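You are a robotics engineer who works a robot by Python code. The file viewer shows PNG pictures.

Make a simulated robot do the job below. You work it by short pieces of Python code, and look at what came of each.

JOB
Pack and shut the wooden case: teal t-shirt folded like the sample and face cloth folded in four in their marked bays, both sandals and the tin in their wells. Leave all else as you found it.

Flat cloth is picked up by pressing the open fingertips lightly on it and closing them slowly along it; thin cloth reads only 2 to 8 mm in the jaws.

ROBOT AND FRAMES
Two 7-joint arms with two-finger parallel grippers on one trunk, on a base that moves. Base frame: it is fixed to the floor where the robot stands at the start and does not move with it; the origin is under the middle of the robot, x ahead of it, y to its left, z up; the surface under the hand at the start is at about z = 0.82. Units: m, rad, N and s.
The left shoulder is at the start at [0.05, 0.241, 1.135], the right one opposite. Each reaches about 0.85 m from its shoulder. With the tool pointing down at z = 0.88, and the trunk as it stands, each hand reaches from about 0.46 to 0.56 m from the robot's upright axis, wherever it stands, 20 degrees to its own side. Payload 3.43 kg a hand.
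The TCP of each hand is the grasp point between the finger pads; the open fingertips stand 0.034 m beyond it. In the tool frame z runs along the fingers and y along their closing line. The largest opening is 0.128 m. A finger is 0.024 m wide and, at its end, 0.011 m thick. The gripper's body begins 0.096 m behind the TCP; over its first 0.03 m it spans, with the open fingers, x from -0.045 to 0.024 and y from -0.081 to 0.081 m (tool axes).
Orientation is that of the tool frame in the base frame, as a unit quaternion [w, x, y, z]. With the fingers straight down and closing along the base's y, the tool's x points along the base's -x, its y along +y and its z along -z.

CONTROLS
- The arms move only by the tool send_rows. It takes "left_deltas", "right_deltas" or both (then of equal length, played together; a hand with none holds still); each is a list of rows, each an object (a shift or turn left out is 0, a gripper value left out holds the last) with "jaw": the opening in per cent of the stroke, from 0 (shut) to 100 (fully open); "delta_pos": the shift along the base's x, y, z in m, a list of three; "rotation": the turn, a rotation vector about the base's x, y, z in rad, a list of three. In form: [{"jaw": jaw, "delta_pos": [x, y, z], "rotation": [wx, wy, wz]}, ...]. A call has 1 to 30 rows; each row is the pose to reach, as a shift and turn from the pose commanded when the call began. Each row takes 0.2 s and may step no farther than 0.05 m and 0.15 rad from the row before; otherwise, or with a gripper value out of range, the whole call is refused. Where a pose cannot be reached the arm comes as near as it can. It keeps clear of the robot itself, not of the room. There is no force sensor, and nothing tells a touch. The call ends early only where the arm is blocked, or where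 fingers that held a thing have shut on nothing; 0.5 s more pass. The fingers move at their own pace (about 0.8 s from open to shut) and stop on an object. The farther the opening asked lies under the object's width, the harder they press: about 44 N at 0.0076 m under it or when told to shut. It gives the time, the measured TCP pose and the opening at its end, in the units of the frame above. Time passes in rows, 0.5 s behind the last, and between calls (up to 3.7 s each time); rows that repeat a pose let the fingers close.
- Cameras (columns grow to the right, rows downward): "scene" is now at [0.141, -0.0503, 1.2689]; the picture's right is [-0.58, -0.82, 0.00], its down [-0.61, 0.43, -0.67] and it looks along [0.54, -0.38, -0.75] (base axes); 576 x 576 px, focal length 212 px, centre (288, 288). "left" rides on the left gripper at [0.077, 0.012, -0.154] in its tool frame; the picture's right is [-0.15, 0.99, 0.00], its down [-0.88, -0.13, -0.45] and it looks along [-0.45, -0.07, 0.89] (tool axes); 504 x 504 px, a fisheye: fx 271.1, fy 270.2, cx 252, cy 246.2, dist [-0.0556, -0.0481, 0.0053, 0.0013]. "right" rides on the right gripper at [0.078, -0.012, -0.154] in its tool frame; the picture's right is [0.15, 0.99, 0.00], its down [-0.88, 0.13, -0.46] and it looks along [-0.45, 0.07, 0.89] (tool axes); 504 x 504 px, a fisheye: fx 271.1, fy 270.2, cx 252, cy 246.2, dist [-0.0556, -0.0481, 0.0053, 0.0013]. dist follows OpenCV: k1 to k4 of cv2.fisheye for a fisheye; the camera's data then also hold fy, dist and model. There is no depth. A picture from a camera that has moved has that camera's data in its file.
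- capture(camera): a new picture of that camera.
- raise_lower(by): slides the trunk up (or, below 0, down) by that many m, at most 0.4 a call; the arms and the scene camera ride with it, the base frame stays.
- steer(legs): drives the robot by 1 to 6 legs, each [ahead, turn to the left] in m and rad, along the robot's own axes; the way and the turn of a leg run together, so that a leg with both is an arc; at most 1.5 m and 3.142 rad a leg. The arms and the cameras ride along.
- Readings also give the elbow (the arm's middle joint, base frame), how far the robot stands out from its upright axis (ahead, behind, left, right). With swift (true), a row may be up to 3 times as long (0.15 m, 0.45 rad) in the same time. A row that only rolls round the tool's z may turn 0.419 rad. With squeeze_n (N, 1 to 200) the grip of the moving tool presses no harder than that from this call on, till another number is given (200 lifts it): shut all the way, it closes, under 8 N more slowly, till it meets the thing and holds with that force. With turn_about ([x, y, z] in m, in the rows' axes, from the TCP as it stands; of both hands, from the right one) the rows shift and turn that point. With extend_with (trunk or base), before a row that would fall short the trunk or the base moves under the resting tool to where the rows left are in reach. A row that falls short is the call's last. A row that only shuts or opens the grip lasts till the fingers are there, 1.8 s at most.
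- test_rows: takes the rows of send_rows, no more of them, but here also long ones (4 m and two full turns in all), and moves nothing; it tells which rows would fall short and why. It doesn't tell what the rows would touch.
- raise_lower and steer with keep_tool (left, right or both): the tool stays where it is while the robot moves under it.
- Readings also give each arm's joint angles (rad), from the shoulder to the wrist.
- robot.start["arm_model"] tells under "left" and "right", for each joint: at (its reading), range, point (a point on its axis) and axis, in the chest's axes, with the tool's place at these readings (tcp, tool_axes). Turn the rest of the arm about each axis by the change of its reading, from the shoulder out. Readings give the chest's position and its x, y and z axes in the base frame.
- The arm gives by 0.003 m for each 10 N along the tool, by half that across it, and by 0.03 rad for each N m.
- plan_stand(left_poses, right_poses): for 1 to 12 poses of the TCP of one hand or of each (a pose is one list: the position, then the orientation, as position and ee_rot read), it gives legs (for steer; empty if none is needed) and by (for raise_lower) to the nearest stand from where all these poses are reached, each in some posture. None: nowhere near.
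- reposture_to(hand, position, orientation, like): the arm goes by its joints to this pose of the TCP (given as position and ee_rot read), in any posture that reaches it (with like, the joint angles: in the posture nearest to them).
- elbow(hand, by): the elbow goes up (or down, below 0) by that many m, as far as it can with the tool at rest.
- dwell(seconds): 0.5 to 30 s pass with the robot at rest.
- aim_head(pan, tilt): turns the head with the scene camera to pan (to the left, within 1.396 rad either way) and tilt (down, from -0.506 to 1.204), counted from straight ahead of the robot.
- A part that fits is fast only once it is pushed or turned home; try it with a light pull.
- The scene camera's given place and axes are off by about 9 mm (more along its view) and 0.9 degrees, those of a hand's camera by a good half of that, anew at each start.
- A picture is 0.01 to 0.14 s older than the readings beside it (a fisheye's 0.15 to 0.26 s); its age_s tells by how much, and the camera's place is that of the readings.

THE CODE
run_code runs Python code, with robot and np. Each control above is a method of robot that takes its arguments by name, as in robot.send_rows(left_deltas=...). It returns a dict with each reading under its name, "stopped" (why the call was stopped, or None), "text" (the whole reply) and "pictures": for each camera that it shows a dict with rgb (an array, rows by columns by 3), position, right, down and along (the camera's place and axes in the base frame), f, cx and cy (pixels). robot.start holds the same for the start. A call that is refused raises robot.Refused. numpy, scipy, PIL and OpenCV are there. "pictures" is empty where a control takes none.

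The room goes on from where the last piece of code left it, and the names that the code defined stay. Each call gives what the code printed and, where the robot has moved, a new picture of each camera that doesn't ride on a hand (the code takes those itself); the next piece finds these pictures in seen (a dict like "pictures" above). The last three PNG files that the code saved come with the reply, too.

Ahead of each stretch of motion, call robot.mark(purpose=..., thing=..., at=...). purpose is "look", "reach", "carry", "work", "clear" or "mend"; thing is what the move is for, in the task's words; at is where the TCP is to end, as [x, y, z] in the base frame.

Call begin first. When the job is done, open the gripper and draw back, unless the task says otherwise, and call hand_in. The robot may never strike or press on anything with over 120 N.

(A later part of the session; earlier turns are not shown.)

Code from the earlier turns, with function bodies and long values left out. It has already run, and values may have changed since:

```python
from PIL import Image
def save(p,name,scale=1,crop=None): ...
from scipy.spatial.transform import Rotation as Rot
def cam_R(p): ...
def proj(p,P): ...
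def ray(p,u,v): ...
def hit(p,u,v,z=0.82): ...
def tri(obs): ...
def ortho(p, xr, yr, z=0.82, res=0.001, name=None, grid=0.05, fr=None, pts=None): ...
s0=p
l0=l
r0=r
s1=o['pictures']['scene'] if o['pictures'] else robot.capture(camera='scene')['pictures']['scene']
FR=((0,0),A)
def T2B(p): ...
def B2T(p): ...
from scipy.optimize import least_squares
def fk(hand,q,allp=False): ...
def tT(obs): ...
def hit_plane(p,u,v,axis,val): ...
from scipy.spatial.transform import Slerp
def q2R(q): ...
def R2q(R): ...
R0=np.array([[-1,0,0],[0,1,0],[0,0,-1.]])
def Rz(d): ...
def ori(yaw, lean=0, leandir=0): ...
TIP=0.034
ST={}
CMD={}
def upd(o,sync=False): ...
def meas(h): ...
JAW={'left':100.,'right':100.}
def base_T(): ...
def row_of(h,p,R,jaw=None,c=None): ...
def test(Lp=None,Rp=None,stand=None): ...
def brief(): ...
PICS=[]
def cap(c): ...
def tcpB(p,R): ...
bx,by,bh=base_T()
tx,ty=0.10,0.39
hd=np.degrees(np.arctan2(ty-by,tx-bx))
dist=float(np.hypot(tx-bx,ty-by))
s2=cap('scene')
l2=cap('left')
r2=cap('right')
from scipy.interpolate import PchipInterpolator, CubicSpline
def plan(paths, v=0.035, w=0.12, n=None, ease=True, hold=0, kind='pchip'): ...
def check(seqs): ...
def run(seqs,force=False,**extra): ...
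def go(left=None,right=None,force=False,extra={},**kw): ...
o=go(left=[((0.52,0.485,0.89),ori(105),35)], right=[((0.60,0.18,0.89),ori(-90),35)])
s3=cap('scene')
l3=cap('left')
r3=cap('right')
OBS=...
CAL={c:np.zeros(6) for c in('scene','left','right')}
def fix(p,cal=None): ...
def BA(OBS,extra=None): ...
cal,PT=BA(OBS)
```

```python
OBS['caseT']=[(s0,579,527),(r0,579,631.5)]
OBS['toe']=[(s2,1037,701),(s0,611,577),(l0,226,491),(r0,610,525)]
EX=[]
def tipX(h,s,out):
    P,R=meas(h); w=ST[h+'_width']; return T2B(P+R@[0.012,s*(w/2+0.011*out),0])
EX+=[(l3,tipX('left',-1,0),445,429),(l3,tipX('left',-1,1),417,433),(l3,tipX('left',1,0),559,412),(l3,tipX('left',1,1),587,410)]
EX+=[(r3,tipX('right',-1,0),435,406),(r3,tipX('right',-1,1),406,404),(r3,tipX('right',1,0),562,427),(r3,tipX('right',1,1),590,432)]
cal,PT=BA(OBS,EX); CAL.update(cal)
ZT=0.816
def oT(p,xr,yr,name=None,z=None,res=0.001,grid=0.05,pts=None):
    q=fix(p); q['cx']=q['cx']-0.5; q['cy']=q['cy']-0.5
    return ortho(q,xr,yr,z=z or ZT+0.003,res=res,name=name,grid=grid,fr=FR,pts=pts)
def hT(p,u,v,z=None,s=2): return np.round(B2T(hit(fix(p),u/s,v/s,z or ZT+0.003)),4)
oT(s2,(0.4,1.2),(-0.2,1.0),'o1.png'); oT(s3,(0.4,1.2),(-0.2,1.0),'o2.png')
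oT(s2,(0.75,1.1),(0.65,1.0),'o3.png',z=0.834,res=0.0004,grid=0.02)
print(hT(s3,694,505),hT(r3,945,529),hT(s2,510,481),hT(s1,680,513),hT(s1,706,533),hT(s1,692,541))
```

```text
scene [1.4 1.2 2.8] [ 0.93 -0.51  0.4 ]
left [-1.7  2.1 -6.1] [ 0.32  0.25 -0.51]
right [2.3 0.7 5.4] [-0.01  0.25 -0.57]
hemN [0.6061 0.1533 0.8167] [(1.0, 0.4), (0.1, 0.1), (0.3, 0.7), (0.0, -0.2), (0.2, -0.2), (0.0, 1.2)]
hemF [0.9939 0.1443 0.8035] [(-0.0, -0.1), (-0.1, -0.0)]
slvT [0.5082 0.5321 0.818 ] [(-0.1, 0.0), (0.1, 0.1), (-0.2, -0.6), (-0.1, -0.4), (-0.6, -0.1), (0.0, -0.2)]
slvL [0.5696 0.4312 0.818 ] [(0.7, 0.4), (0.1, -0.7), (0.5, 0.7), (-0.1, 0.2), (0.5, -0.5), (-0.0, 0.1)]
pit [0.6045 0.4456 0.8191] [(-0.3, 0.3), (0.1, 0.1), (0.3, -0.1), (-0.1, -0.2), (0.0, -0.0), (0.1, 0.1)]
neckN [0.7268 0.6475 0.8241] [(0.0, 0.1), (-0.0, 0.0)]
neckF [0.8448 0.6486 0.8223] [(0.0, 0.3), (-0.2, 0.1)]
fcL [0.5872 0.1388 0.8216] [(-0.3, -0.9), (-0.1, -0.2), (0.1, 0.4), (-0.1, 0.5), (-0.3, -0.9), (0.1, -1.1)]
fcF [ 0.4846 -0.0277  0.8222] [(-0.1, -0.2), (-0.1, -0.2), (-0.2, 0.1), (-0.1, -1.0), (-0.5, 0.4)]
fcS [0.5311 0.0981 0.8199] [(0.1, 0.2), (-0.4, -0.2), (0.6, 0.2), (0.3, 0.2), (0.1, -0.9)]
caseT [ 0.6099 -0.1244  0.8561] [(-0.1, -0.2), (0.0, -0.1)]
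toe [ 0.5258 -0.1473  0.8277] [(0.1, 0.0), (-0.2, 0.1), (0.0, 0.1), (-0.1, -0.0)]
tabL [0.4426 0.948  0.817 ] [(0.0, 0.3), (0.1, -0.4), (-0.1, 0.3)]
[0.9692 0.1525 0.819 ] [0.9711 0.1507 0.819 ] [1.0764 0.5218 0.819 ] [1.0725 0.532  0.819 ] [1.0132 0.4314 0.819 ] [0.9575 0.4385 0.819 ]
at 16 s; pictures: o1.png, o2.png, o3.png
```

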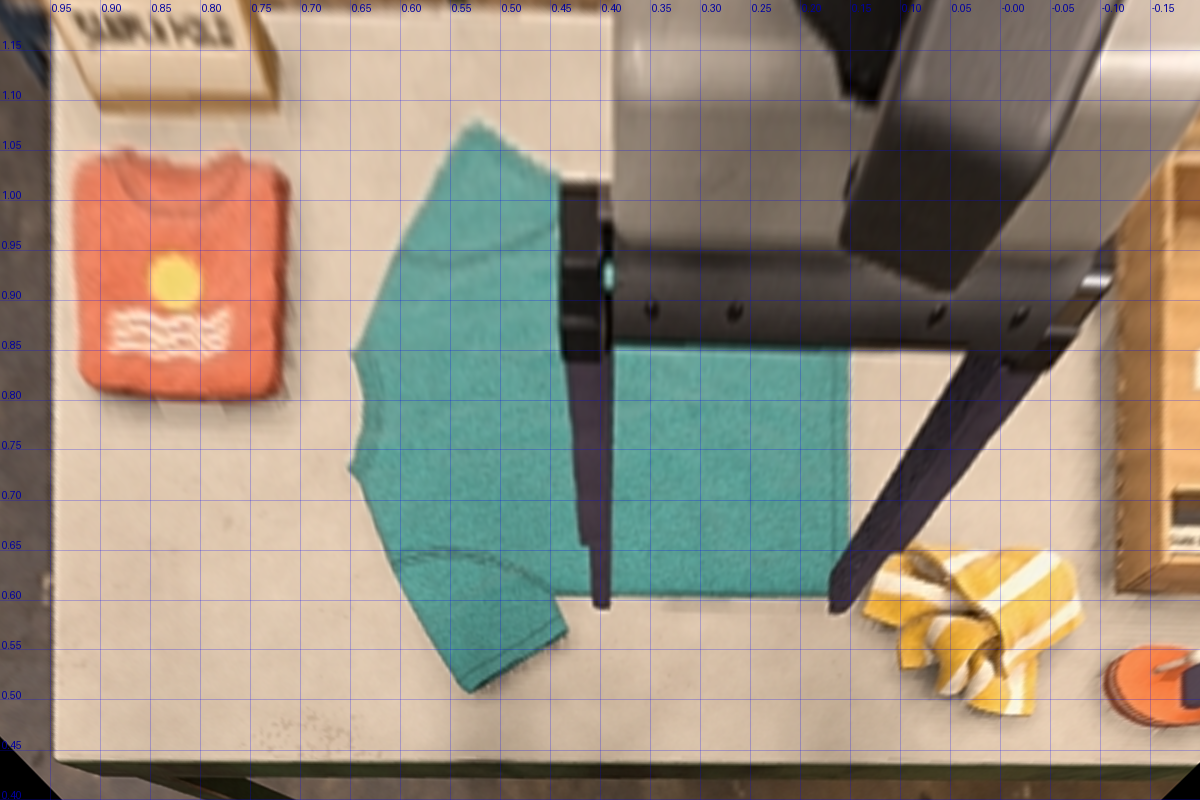

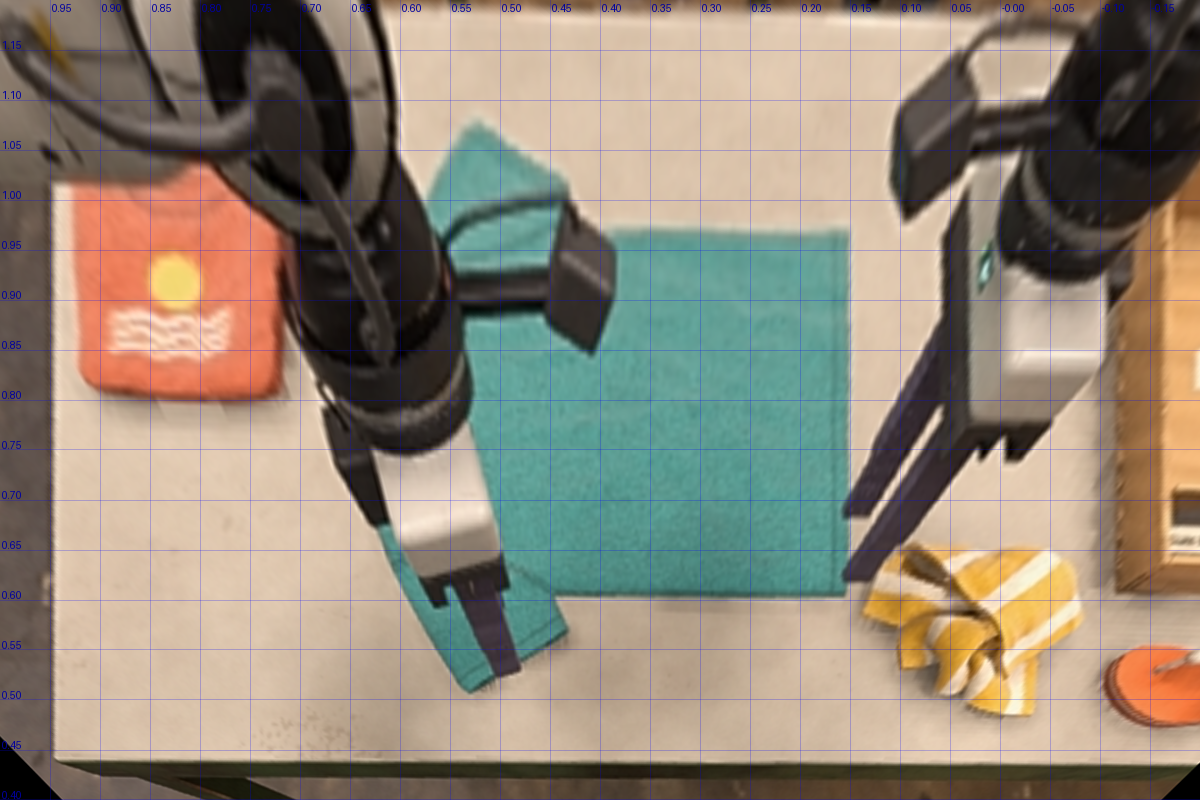

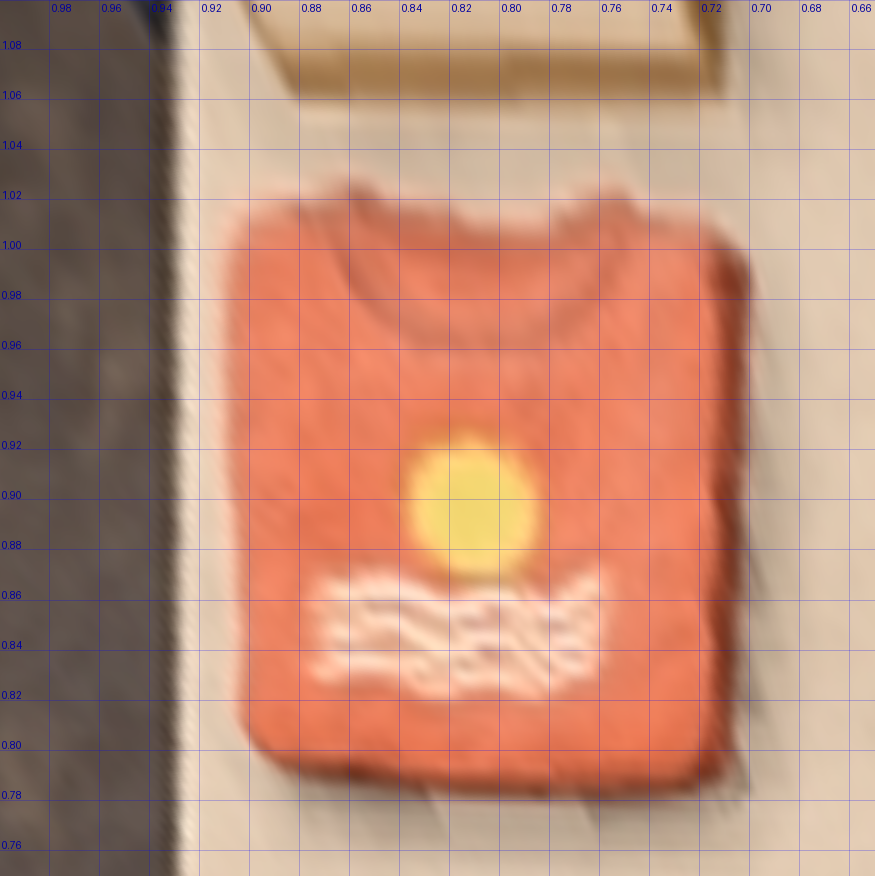

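```python
robot.mark(purpose="reach", thing="teal t-shirt", at=tcpB((0.5424,0.5045,0.815),R0))
o=go(left=[((0.5424,0.5045,0.835),ori(115),27),((0.5424,0.5045,0.815),ori(115),27)],
     right=[((0.620,0.173,0.835),ori(-90),27),((0.620,0.173,0.815),ori(-90),27)],v=[0.025,0.008])
brief()
def hands(crop=(172,130,332,290),sc=4,name='h.png'):
    l=cap('left'); r=cap('right')
    ims=[Image.fromarray(np.asarray(p['rgb']).astype(np.uint8)).crop(crop) for p in(l,r)]
    ims=[i.resize((int(i.width*sc),int(i.height*sc)),Image.LANCZOS) for i in ims]
    I=Image.new('RGB',(ims[0].width*2,ims[0].height)); I.paste(ims[0],(0,0)); I.paste(ims[1],(ims[0].width,0)); I.save(name); return l,r
l4,r4=hands()
```

```text
t 17.5 base [ 0.102  0.394 -1.214] chest z 1.1355 out [0.59, 0.28, 0.45, 0.47] stopped None
left tip [0.5433 0.5043 0.8217] err [ 0.9 -0.2  6.7] dir [ 0.02  0.   -1.  ] w 0.0329 q [1.693, 0.548, -1.866, 1.813, -1.536, 1.321, 0.134] elb [0.43 0.78 1.16]
right tip [0.621  0.1737 0.8217] err [1.  0.7 6.7] dir [ 0.01  0.   -1.  ] w 0.036 q [1.864, 0.572, -2.171, 1.496, -1.272, 1.161, -0.805] elb [ 0.41 -0.01  1.2 ]
at 18 s; pictures: scene, h.png
```

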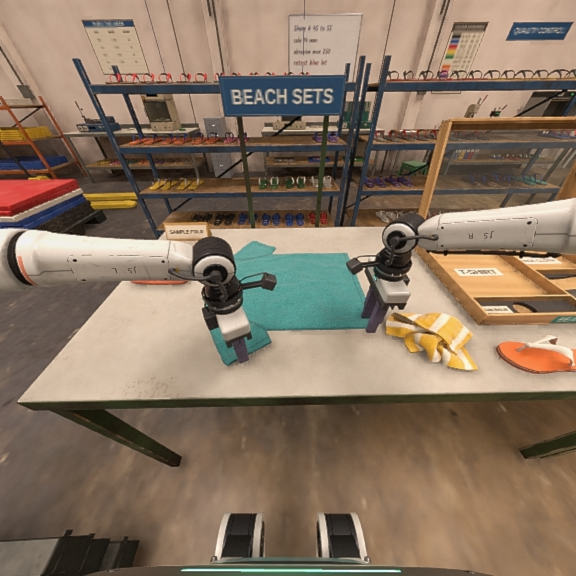

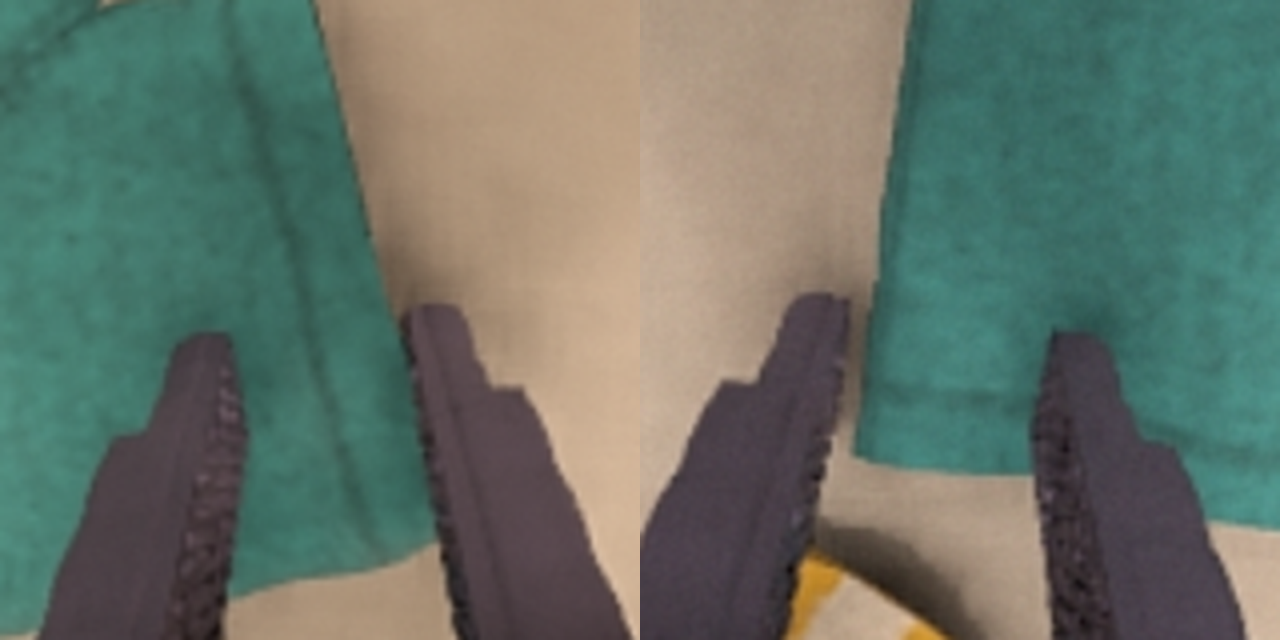

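```python
ZT=0.821
def pinch(hs,zp=None,steps=4,shift=None,hold=2,to=0):
    seqs={}
    for h in hs:
        p,R=CMD[h]; p=p.copy(); j0=JAW[h]; s=[]
        if zp is not None: p[2]=zp[h] if isinstance(zp,dict) else zp
        for i in range(1,steps+1):
            f=i/steps; s.append((p+(np.array(shift[h])*f if shift and h in shift else 0),R,j0+(to-j0)*f))
        seqs[h]=s+[s[-1]]*hold
    return run(seqs,force=True)
robot.mark(purpose="reach", thing="teal t-shirt", at=tcpB((0.5424,0.5045,0.819),R0))
o=pinch(['left','right'],zp=0.819,steps=5,hold=1)
brief(); l4,r4=hands()
```

```text
t 20.4 base [ 0.102  0.394 -1.214] chest z 1.137 out [0.59, 0.28, 0.45, 0.47] stopped None
left tip [0.543  0.504  0.8223] err [ 0.6 -0.5  3.3] dir [ 0.01 -0.   -1.  ] w 0.0033 q [1.703, 0.545, -1.878, 1.812, -1.524, 1.311, 0.131] elb [0.43 0.77 1.17]
right tip [0.6206 0.1736 0.8224] err [0.6 0.6 3.4] dir [ 0.01  0.   -1.  ] w 0.0024 q [1.864, 0.572, -2.169, 1.496, -1.272, 1.166, -0.805] elb [ 0.41 -0.01  1.2 ]
at 20 s; pictures: scene, h.png
```

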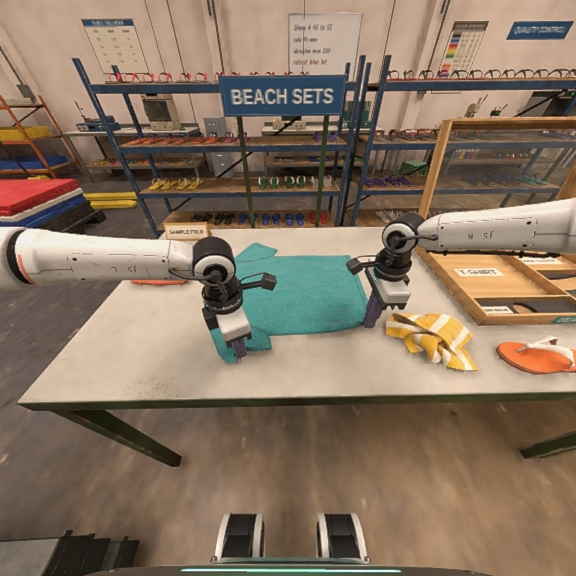

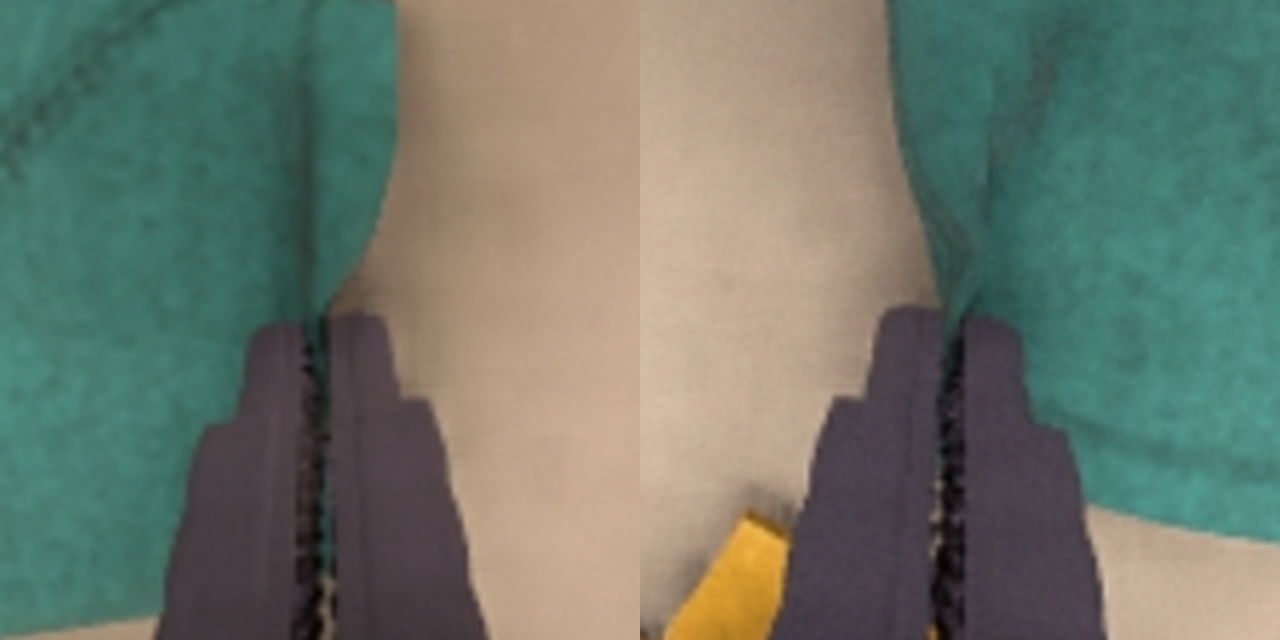

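```python
robot.mark(purpose="work", thing="teal t-shirt", at=tcpB((0.397,0.522,0.836),R0))
o=go(left=[((0.53,0.509,0.833),ori(115)),((0.397,0.522,0.836),ori(112))],
     right=[((0.607,0.176,0.831),ori(-90)),((0.478,0.181,0.833),ori(-90))],v=[0.012,0.022])
brief(); l5,r5=hands(crop=(52,30,452,330),sc=2); s5=cap('scene')
oT(s5,(0.3,1.05),(-0.05,0.8),'o1.png',res=0.0008)
```

```text
t 22.8 base [ 0.102  0.394 -1.214] chest z 1.1353 out [0.44, 0.28, 0.49, 0.53] stopped None
left tip [0.3971 0.5222 0.8363] err [0.1 0.2 0.3] dir [-0.01 -0.   -1.  ] w 0.0033 q [1.777, 0.695, -1.895, 2.37, -1.592, 1.319, 0.487] elb [0.41 0.82 1.18]
right tip [0.4777 0.1814 0.833 ] err [-0.3  0.4  0. ] dir [-0. -0. -1.] w 0.0024 q [1.991, 0.822, -2.183, 2.121, -1.468, 1.178, -0.403] elb [ 0.35 -0.07  1.22]
at 23 s; pictures: scene, h.png, o1.png
```

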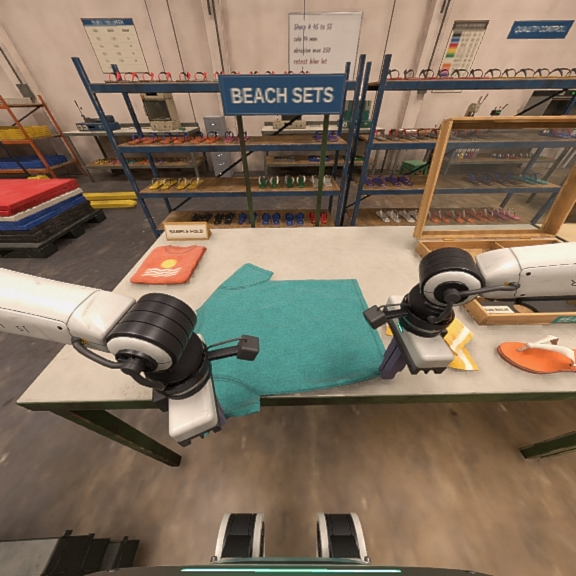

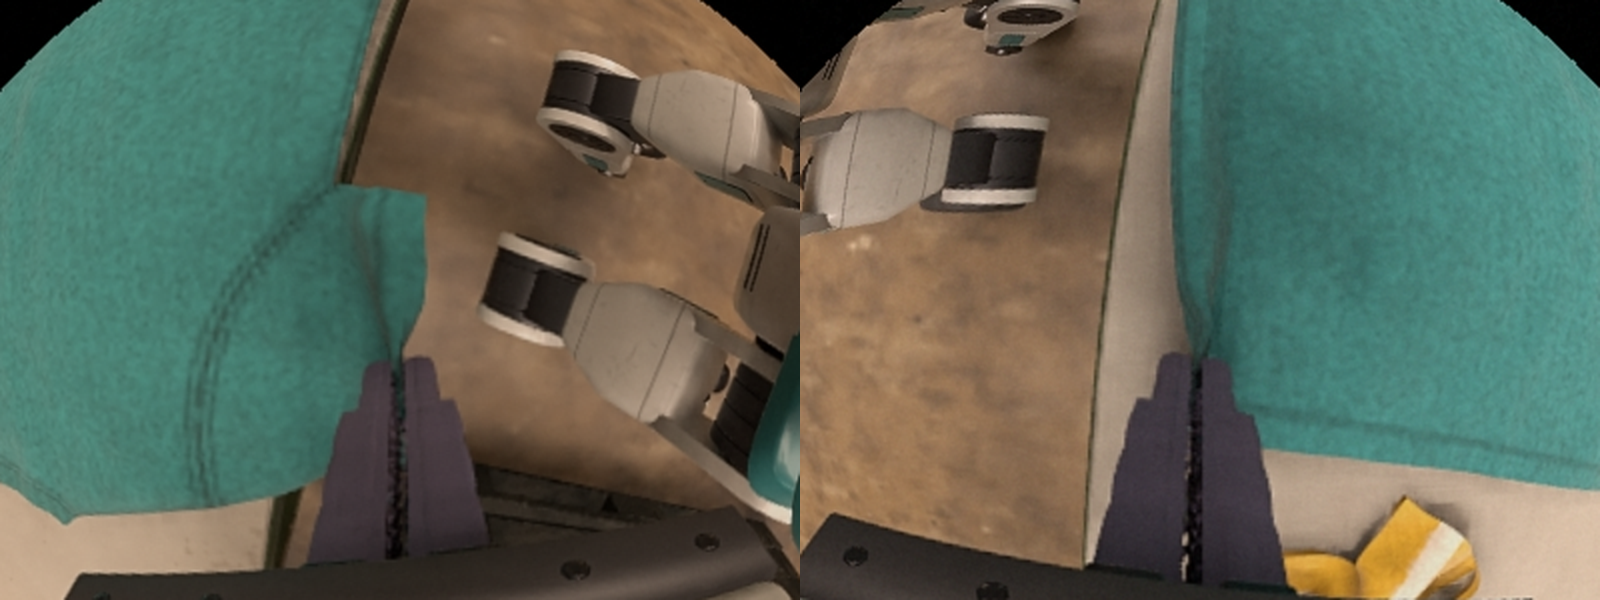

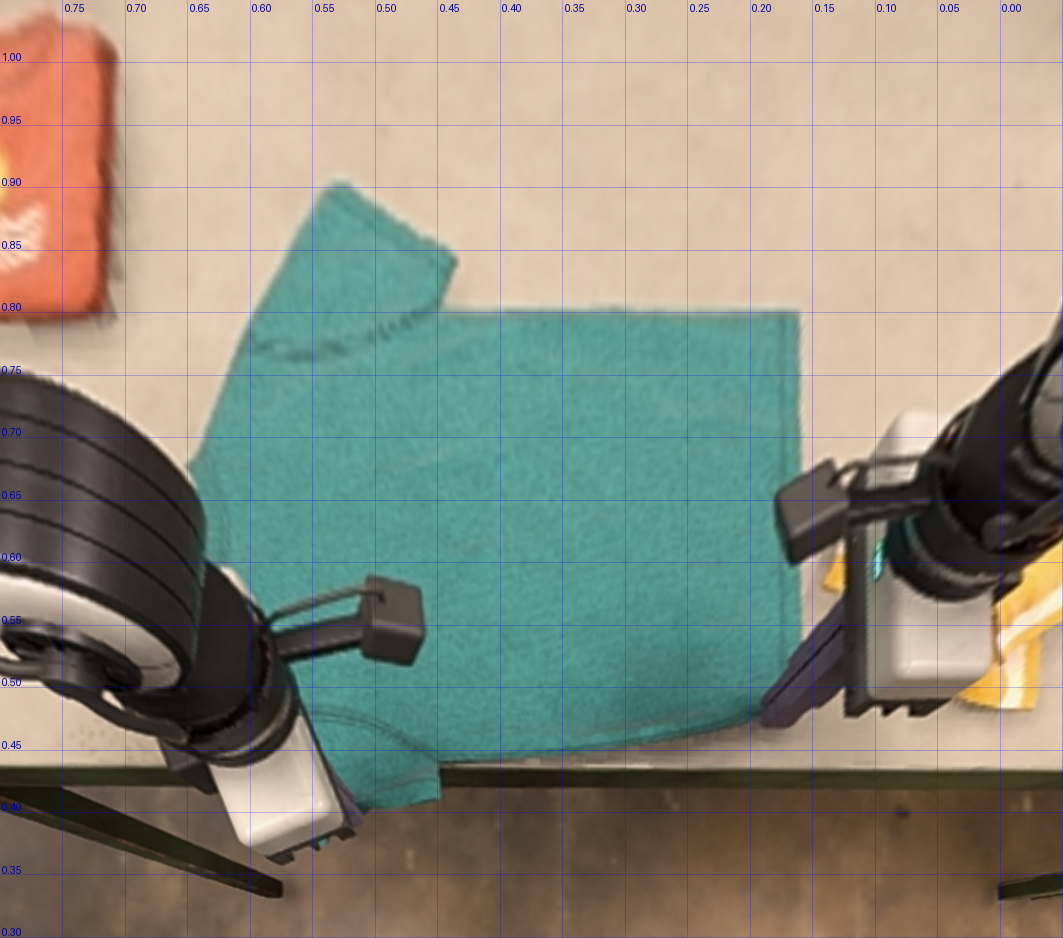

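```python
xf=0.5225
Lp=[];Rp=[]
for a in np.linspace(0,180,9)[1:]:
    f=a/180; c=-np.cos(np.radians(a)); s=np.sin(np.radians(a))
    Lp.append(((xf+c*(0.126+0.004*f),0.521,0.836+0.108*s+0.004*f),ori(112-44*f,12*f,180)))
    Rp.append(((xf+c*(0.045+0.010*f),0.181,0.833+0.040*s+0.008*f),ori(-90,28*f,180)))
robot.mark(purpose="work", thing="teal t-shirt", at=tcpB(*Lp[-1]))
o=go(left=Lp,right=Rp,v=0.026,kind='cubic')
brief(); l6,r6=hands(crop=(52,30,452,330),sc=2); s6=cap('scene')
oT(s6,(0.3,1.05),(-0.05,0.8),'o1.png',res=0.0008)
```

```text
t 26.5 base [ 0.102  0.394 -1.214] chest z 1.1351 out [0.66, 0.28, 0.37, 0.41] stopped None
left tip [0.6522 0.5206 0.8398] err [-0.3 -0.4 -0.2] dir [-0.21  0.   -0.98] w 0.0033 q [1.588, 0.267, -1.735, 0.932, -1.332, 1.616, -1.285] elb [0.46 0.69 1.14]
right tip [0.577  0.1816 0.8412] err [-0.5  0.6  0.2] dir [-0.47  0.   -0.88] w 0.0022 q [1.684, 0.356, -2.049, 0.965, -0.986, 1.707, -1.079] elb [0.44 0.06 1.16]
at 27 s; pictures: scene, h.png, o1.png
```

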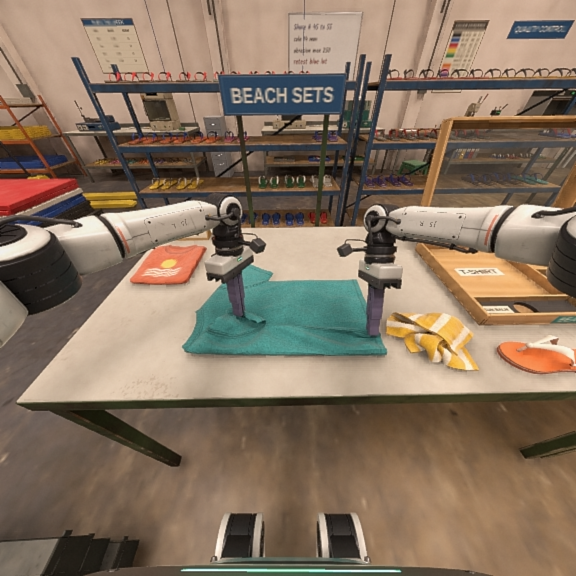

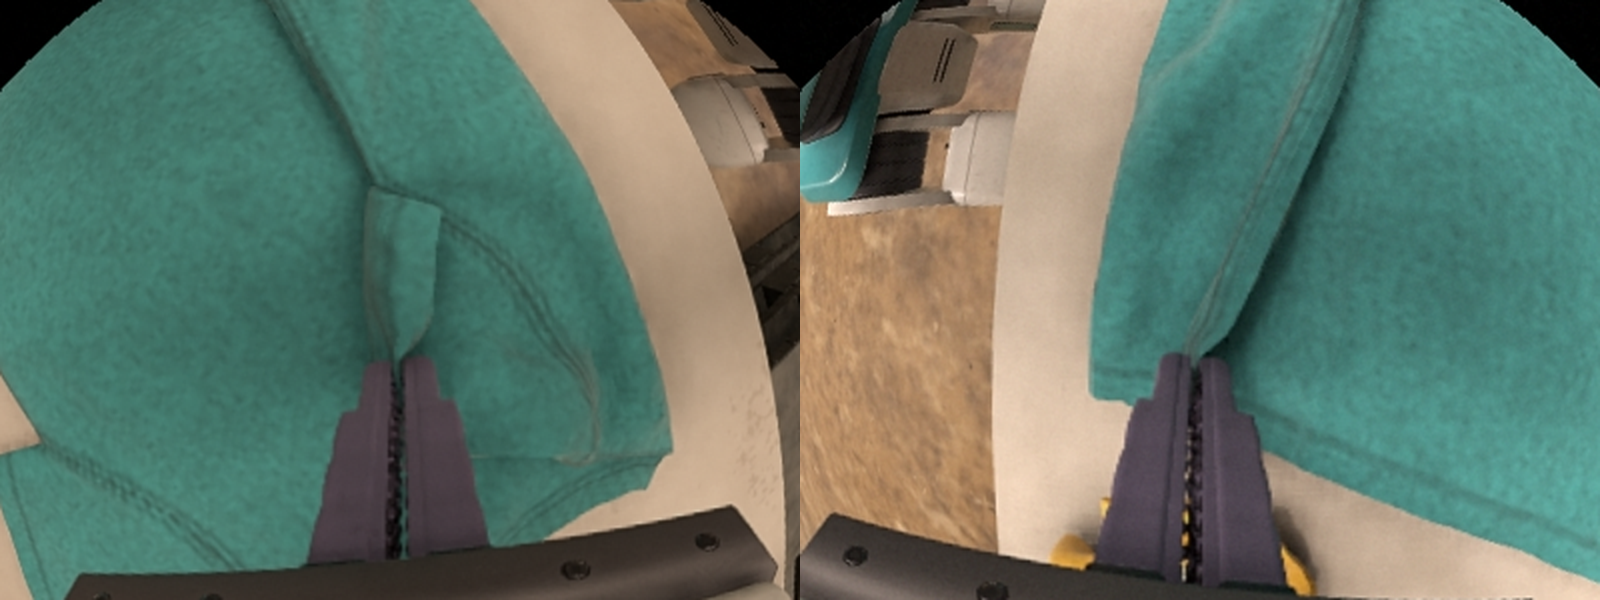

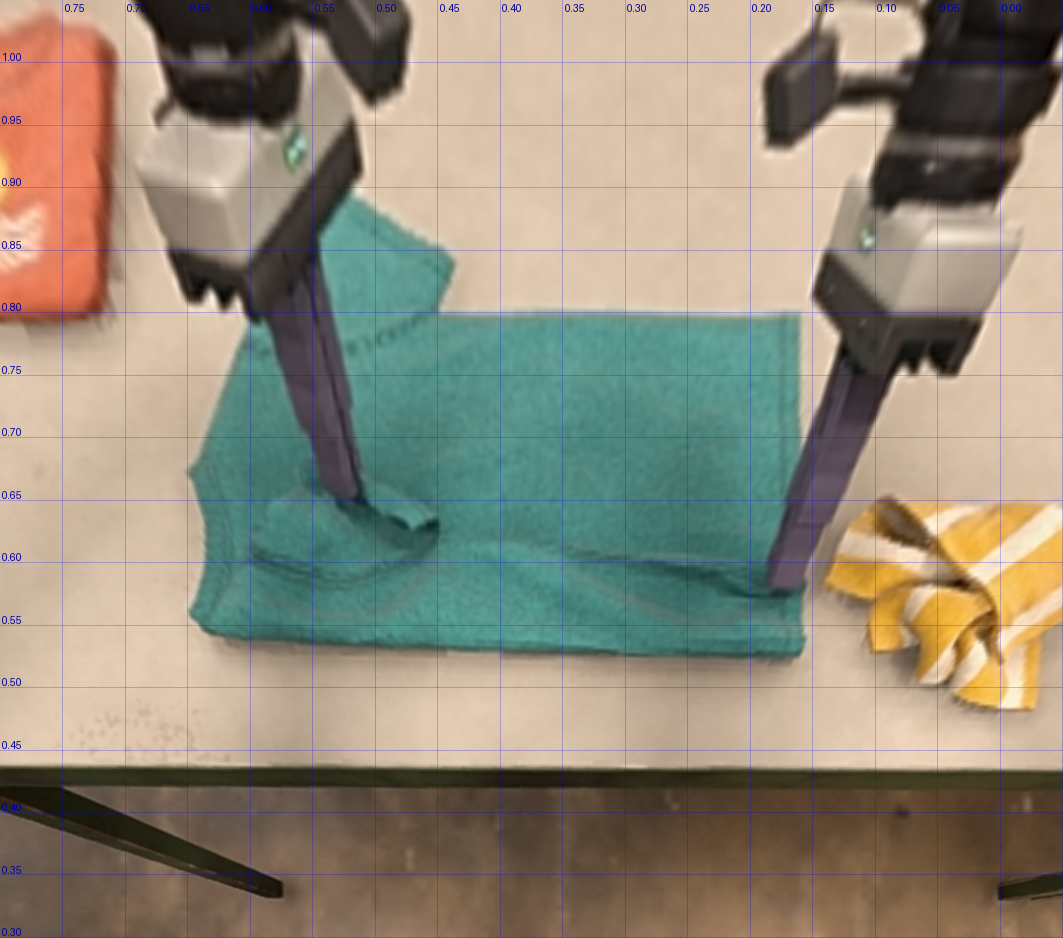

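```python
robot.mark(purpose="work", thing="teal t-shirt", at=tcpB((0.630,0.521,0.838),ori(68,20,180)))
o=go(left=[((0.630,0.521,0.838),ori(68,20,180),0),((0.634,0.521,0.840),None,30)],
     right=[((0.573,0.181,0.839),None,0),((0.577,0.181,0.842),None,30)],v=0.008,hold=1)
brief(); l6,r6=hands(crop=(52,30,452,330),sc=2); s6=cap('scene')
oT(s6,(0.3,1.05),(-0.05,0.8),'o1.png',res=0.0008)
```

```text
t 28.5 base [ 0.102  0.394 -1.214] chest z 1.1351 out [0.68, 0.28, 0.35, 0.41] stopped None
left tip [0.6339 0.5207 0.8398] err [-0.1 -0.3 -0.2] dir [-0.34 -0.   -0.94] w 0.0382 q [1.555, 0.192, -1.728, 0.761, -1.269, 1.742, -1.363] elb [0.47 0.67 1.13]
right tip [0.5769 0.1812 0.8421] err [-0.1  0.2  0.1] dir [-0.47  0.   -0.88] w 0.0384 q [1.684, 0.358, -2.047, 0.967, -0.988, 1.71, -1.075] elb [0.44 0.06 1.16]
at 29 s; pictures: scene, h.png, o1.png
```

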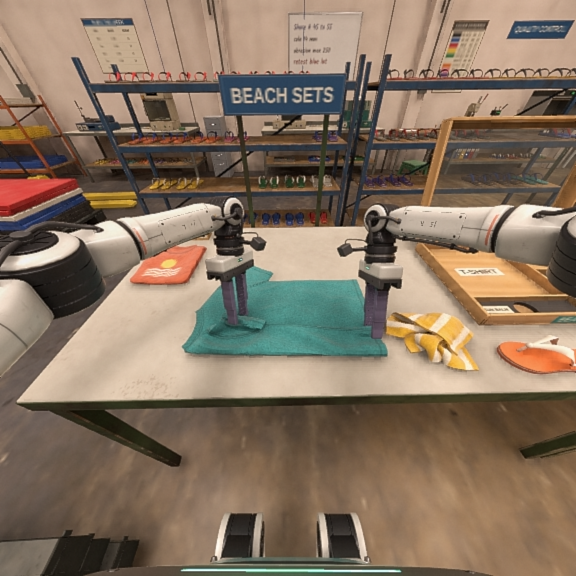

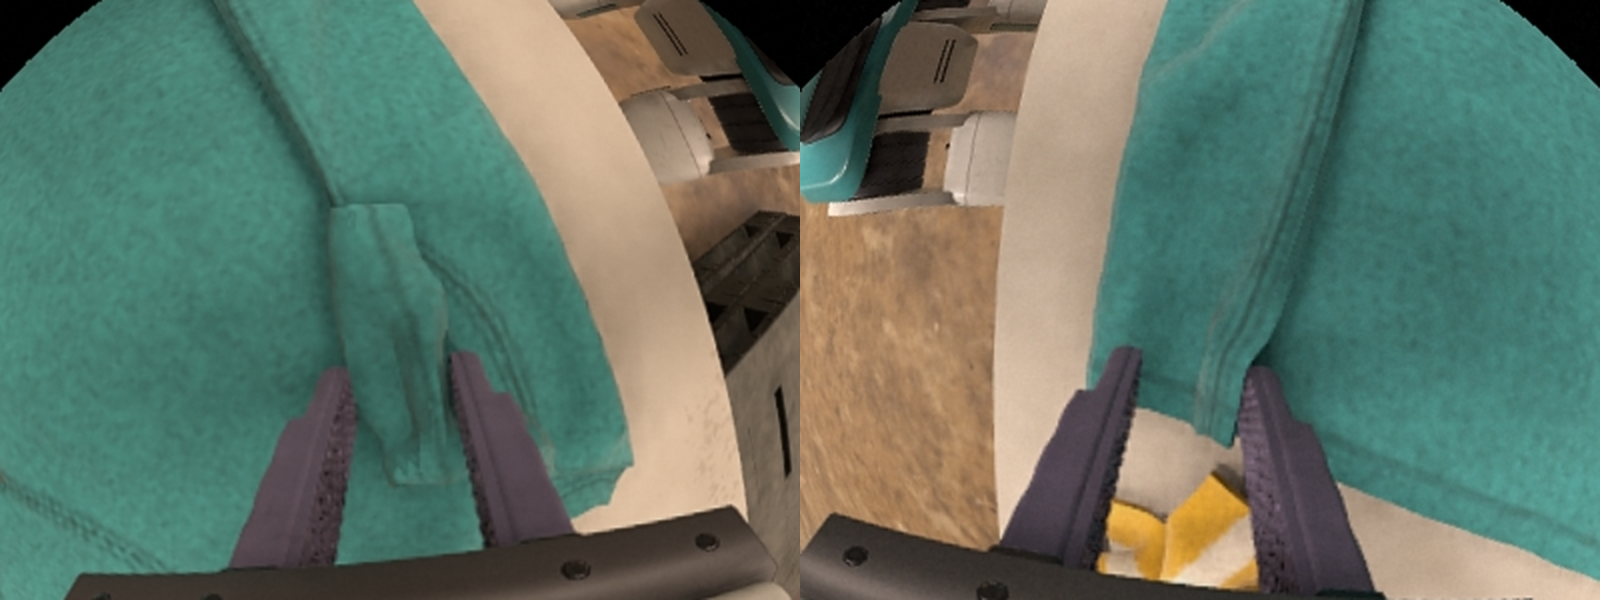

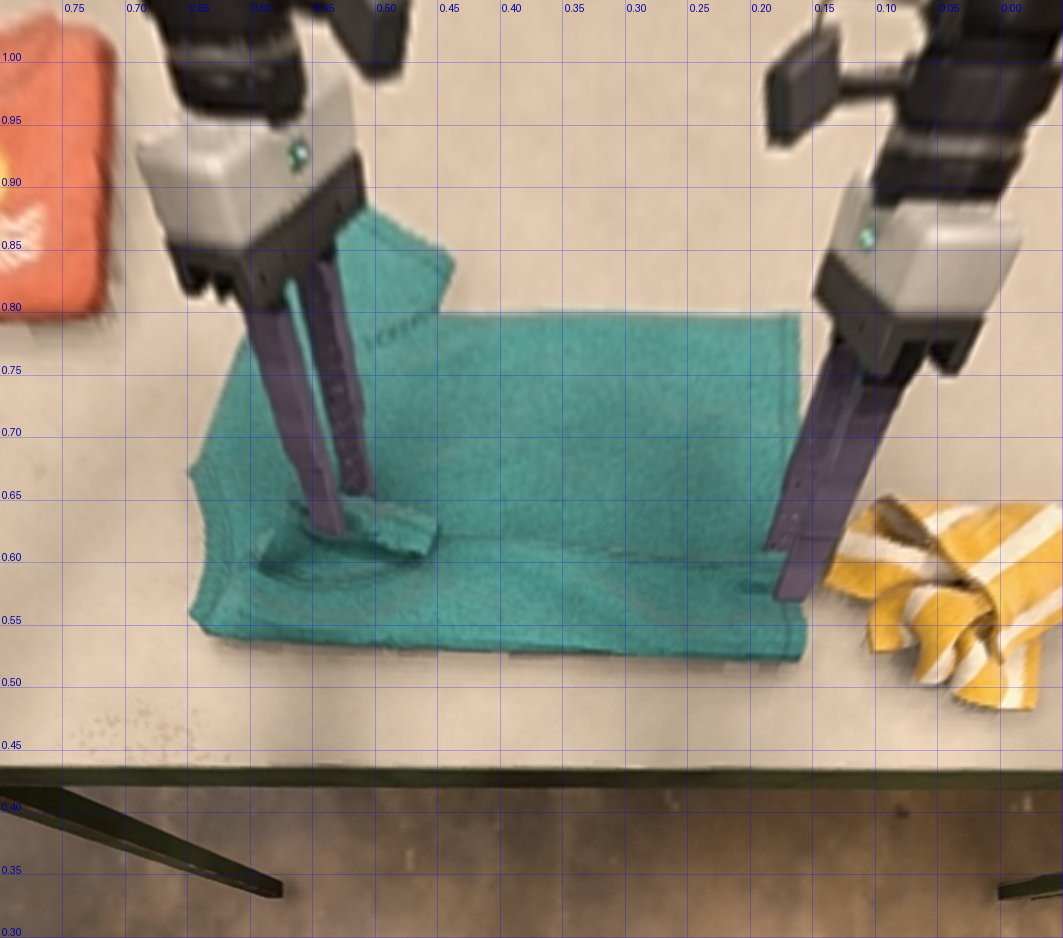

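```python
robot.mark(purpose="clear", thing="teal t-shirt", at=tcpB((0.72,0.51,0.90),R0))
o=go(left=[((0.640,0.517,0.835),ori(72,10,180),40),((0.70,0.505,0.836),ori(75,0,180),40),((0.725,0.505,0.90),ori(75,5,0),35)],
     right=[((0.590,0.181,0.842),ori(-90,22,180),38),((0.63,0.181,0.850),ori(-90,10,180),38),((0.66,0.181,0.90),ori(-90),30)],v=[0.01,0.015,0.03])
brief(); l7,r7=hands(crop=(52,30,452,330),sc=2); s7=cap('scene')
oT(s7,(0.4,1.0),(0.05,0.8),'o1.png',res=0.0007)
```

```text
t 31.4 base [ 0.102  0.394 -1.214] chest z 1.135 out [0.68, 0.28, 0.37, 0.45] stopped None
left tip [0.7249 0.5049 0.9005] err [-0.1 -0.1  0.5] dir [ 0.08 -0.   -1.  ] w 0.0453 q [1.717, 0.244, -1.752, 0.949, -1.424, 1.473, -1.121] elb [0.46 0.69 1.18]
right tip [0.6599 0.1807 0.8998] err [-0.1 -0.3 -0.2] dir [ 0.  0. -1.] w 0.0372 q [1.913, 0.499, -2.049, 1.281, -1.189, 1.372, -0.922] elb [0.41 0.02 1.22]
at 31 s; pictures: scene, h.png, o1.png
```

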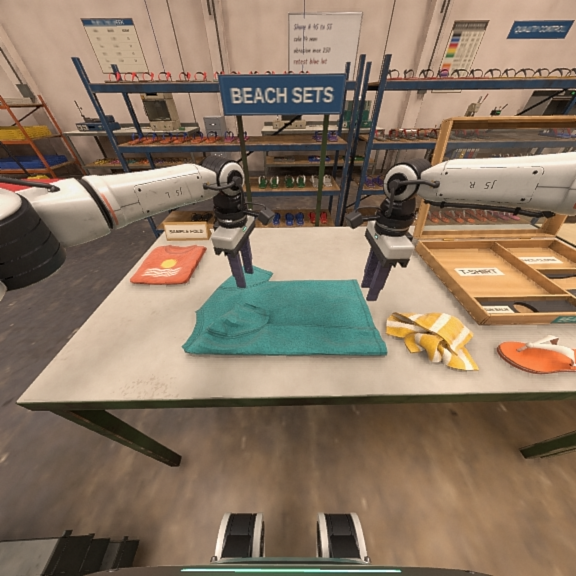

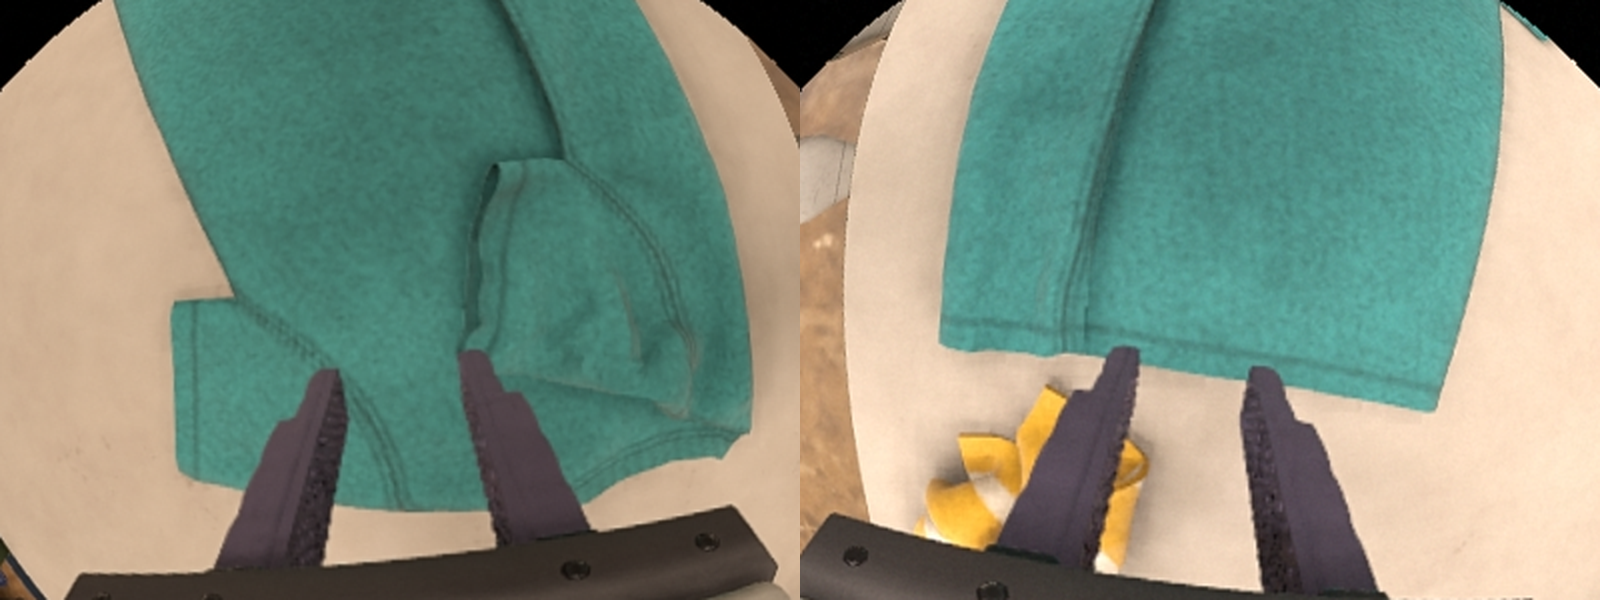

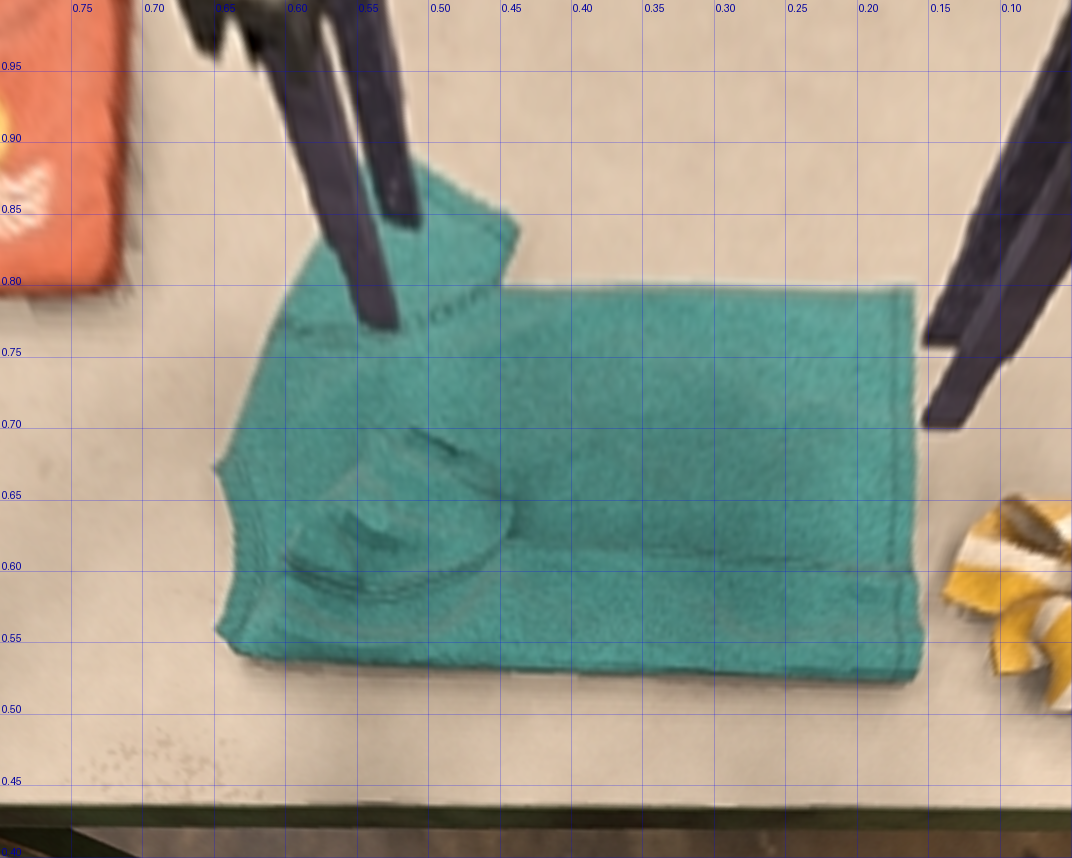

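```python
def tT(obs,s=2):
    X,e=tri([(fix(p),u/s,v/s) for p,u,v in obs]); return np.round(B2T(X),4),[tuple(float(a) for a in x) for x in e]
print('chest screw',tT([(l2,691,24),(l3,988,526)]))
print('knee',tT([(l2,613,166),(l3,668,362),(s2,487,1027)]))
# chest front silhouette seen from the head
for z in (1.15,1.1,1.0,0.9,0.82): print(z,hT(s2,580,1113,z)[0]-0.102, hT(l2,560,30,z)[0]-0.102)
print(test([((0.8685,0.503,0.87),ori(62)),((0.8685,0.503,0.82),ori(62)),((0.72,0.5,0.95),ori(90)),((0.575,0.5,0.845),ori(115,25,0))],
           [((0.783,0.18,0.87),ori(-90)),((0.783,0.18,0.82),ori(-90)),((0.72,0.18,0.87),ori(-90)),((0.665,0.18,0.845),ori(-90,30,0))],stand=(0.255,0.39,-1.2))['text'])
```

```text
chest screw (array([0.2429, 0.4709, 0.9298]), [(0.5, 0.0), (0.0, -0.5)])
knee (array([0.2843, 0.5286, 0.3716]), [(2.1, 0.8), (0.3, -1.3), (0.6, 1.3)])
1.15 0.1562 0.263
1.1 0.15290000000000004 0.23910000000000003
1.0 0.1462 0.19110000000000005
0.9 0.1396 0.1431
0.82 0.13430000000000003 0.1047
left hand would fall short: row 4 (row 4: joint 4 at its end (1 is at the shoulder); short by 0.027 m and 0.087 rad; the last pose is in reach with the trunk moved by -0.2 m; with extend_with the robot looks for a place from which the rows are in reach)
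at 31 s; pictures: scene
```

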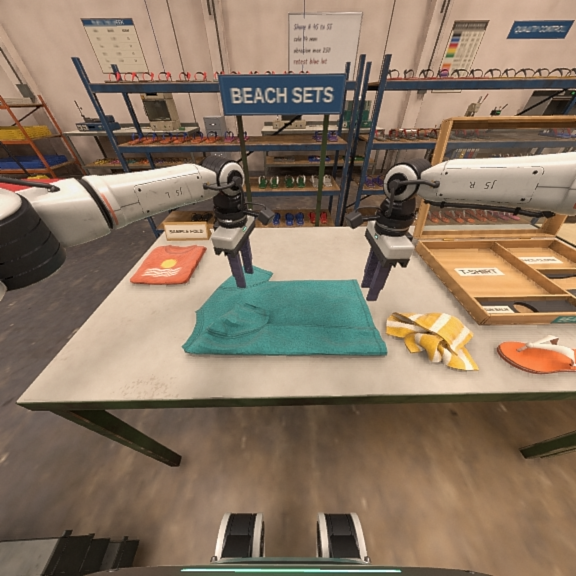

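```python
robot.mark(purpose="reach", thing="teal t-shirt", at=tcpB((0.875,0.502,0.90),R0))
o=robot.steer(legs=[[0.15,0.02]]); upd(o,True)
brief(); l8,r8=hands(crop=(52,30,452,330),sc=2); s8=cap('scene')
oT(l8,(0.7,1.0),(0.3,0.65),'o1.png',res=0.0004,grid=0.02); oT(r8,(0.5,0.9),(0.1,0.45),'o2.png',res=0.0005,grid=0.02)
```

```text
t 33.2 base [ 0.251  0.393 -0.355] chest z 1.135 out [0.68, 0.28, 0.37, 0.45] stopped None
left tip [0.8726 0.5128 0.8999] err [0. 0. 0.] dir [ 0.09  0.   -1.  ] w 0.0453 q [1.717, 0.25, -1.752, 0.958, -1.428, 1.468, -1.115] elb [0.61 0.69 1.18]
right tip [0.8132 0.1876 0.9002] err [0. 0. 0.] dir [ 0.  0. -1.] w 0.0372 q [1.913, 0.497, -2.047, 1.279, -1.187, 1.374, -0.922] elb [0.57 0.02 1.22]
at 33 s; pictures: scene, h.png, o1.png, o2.png
```

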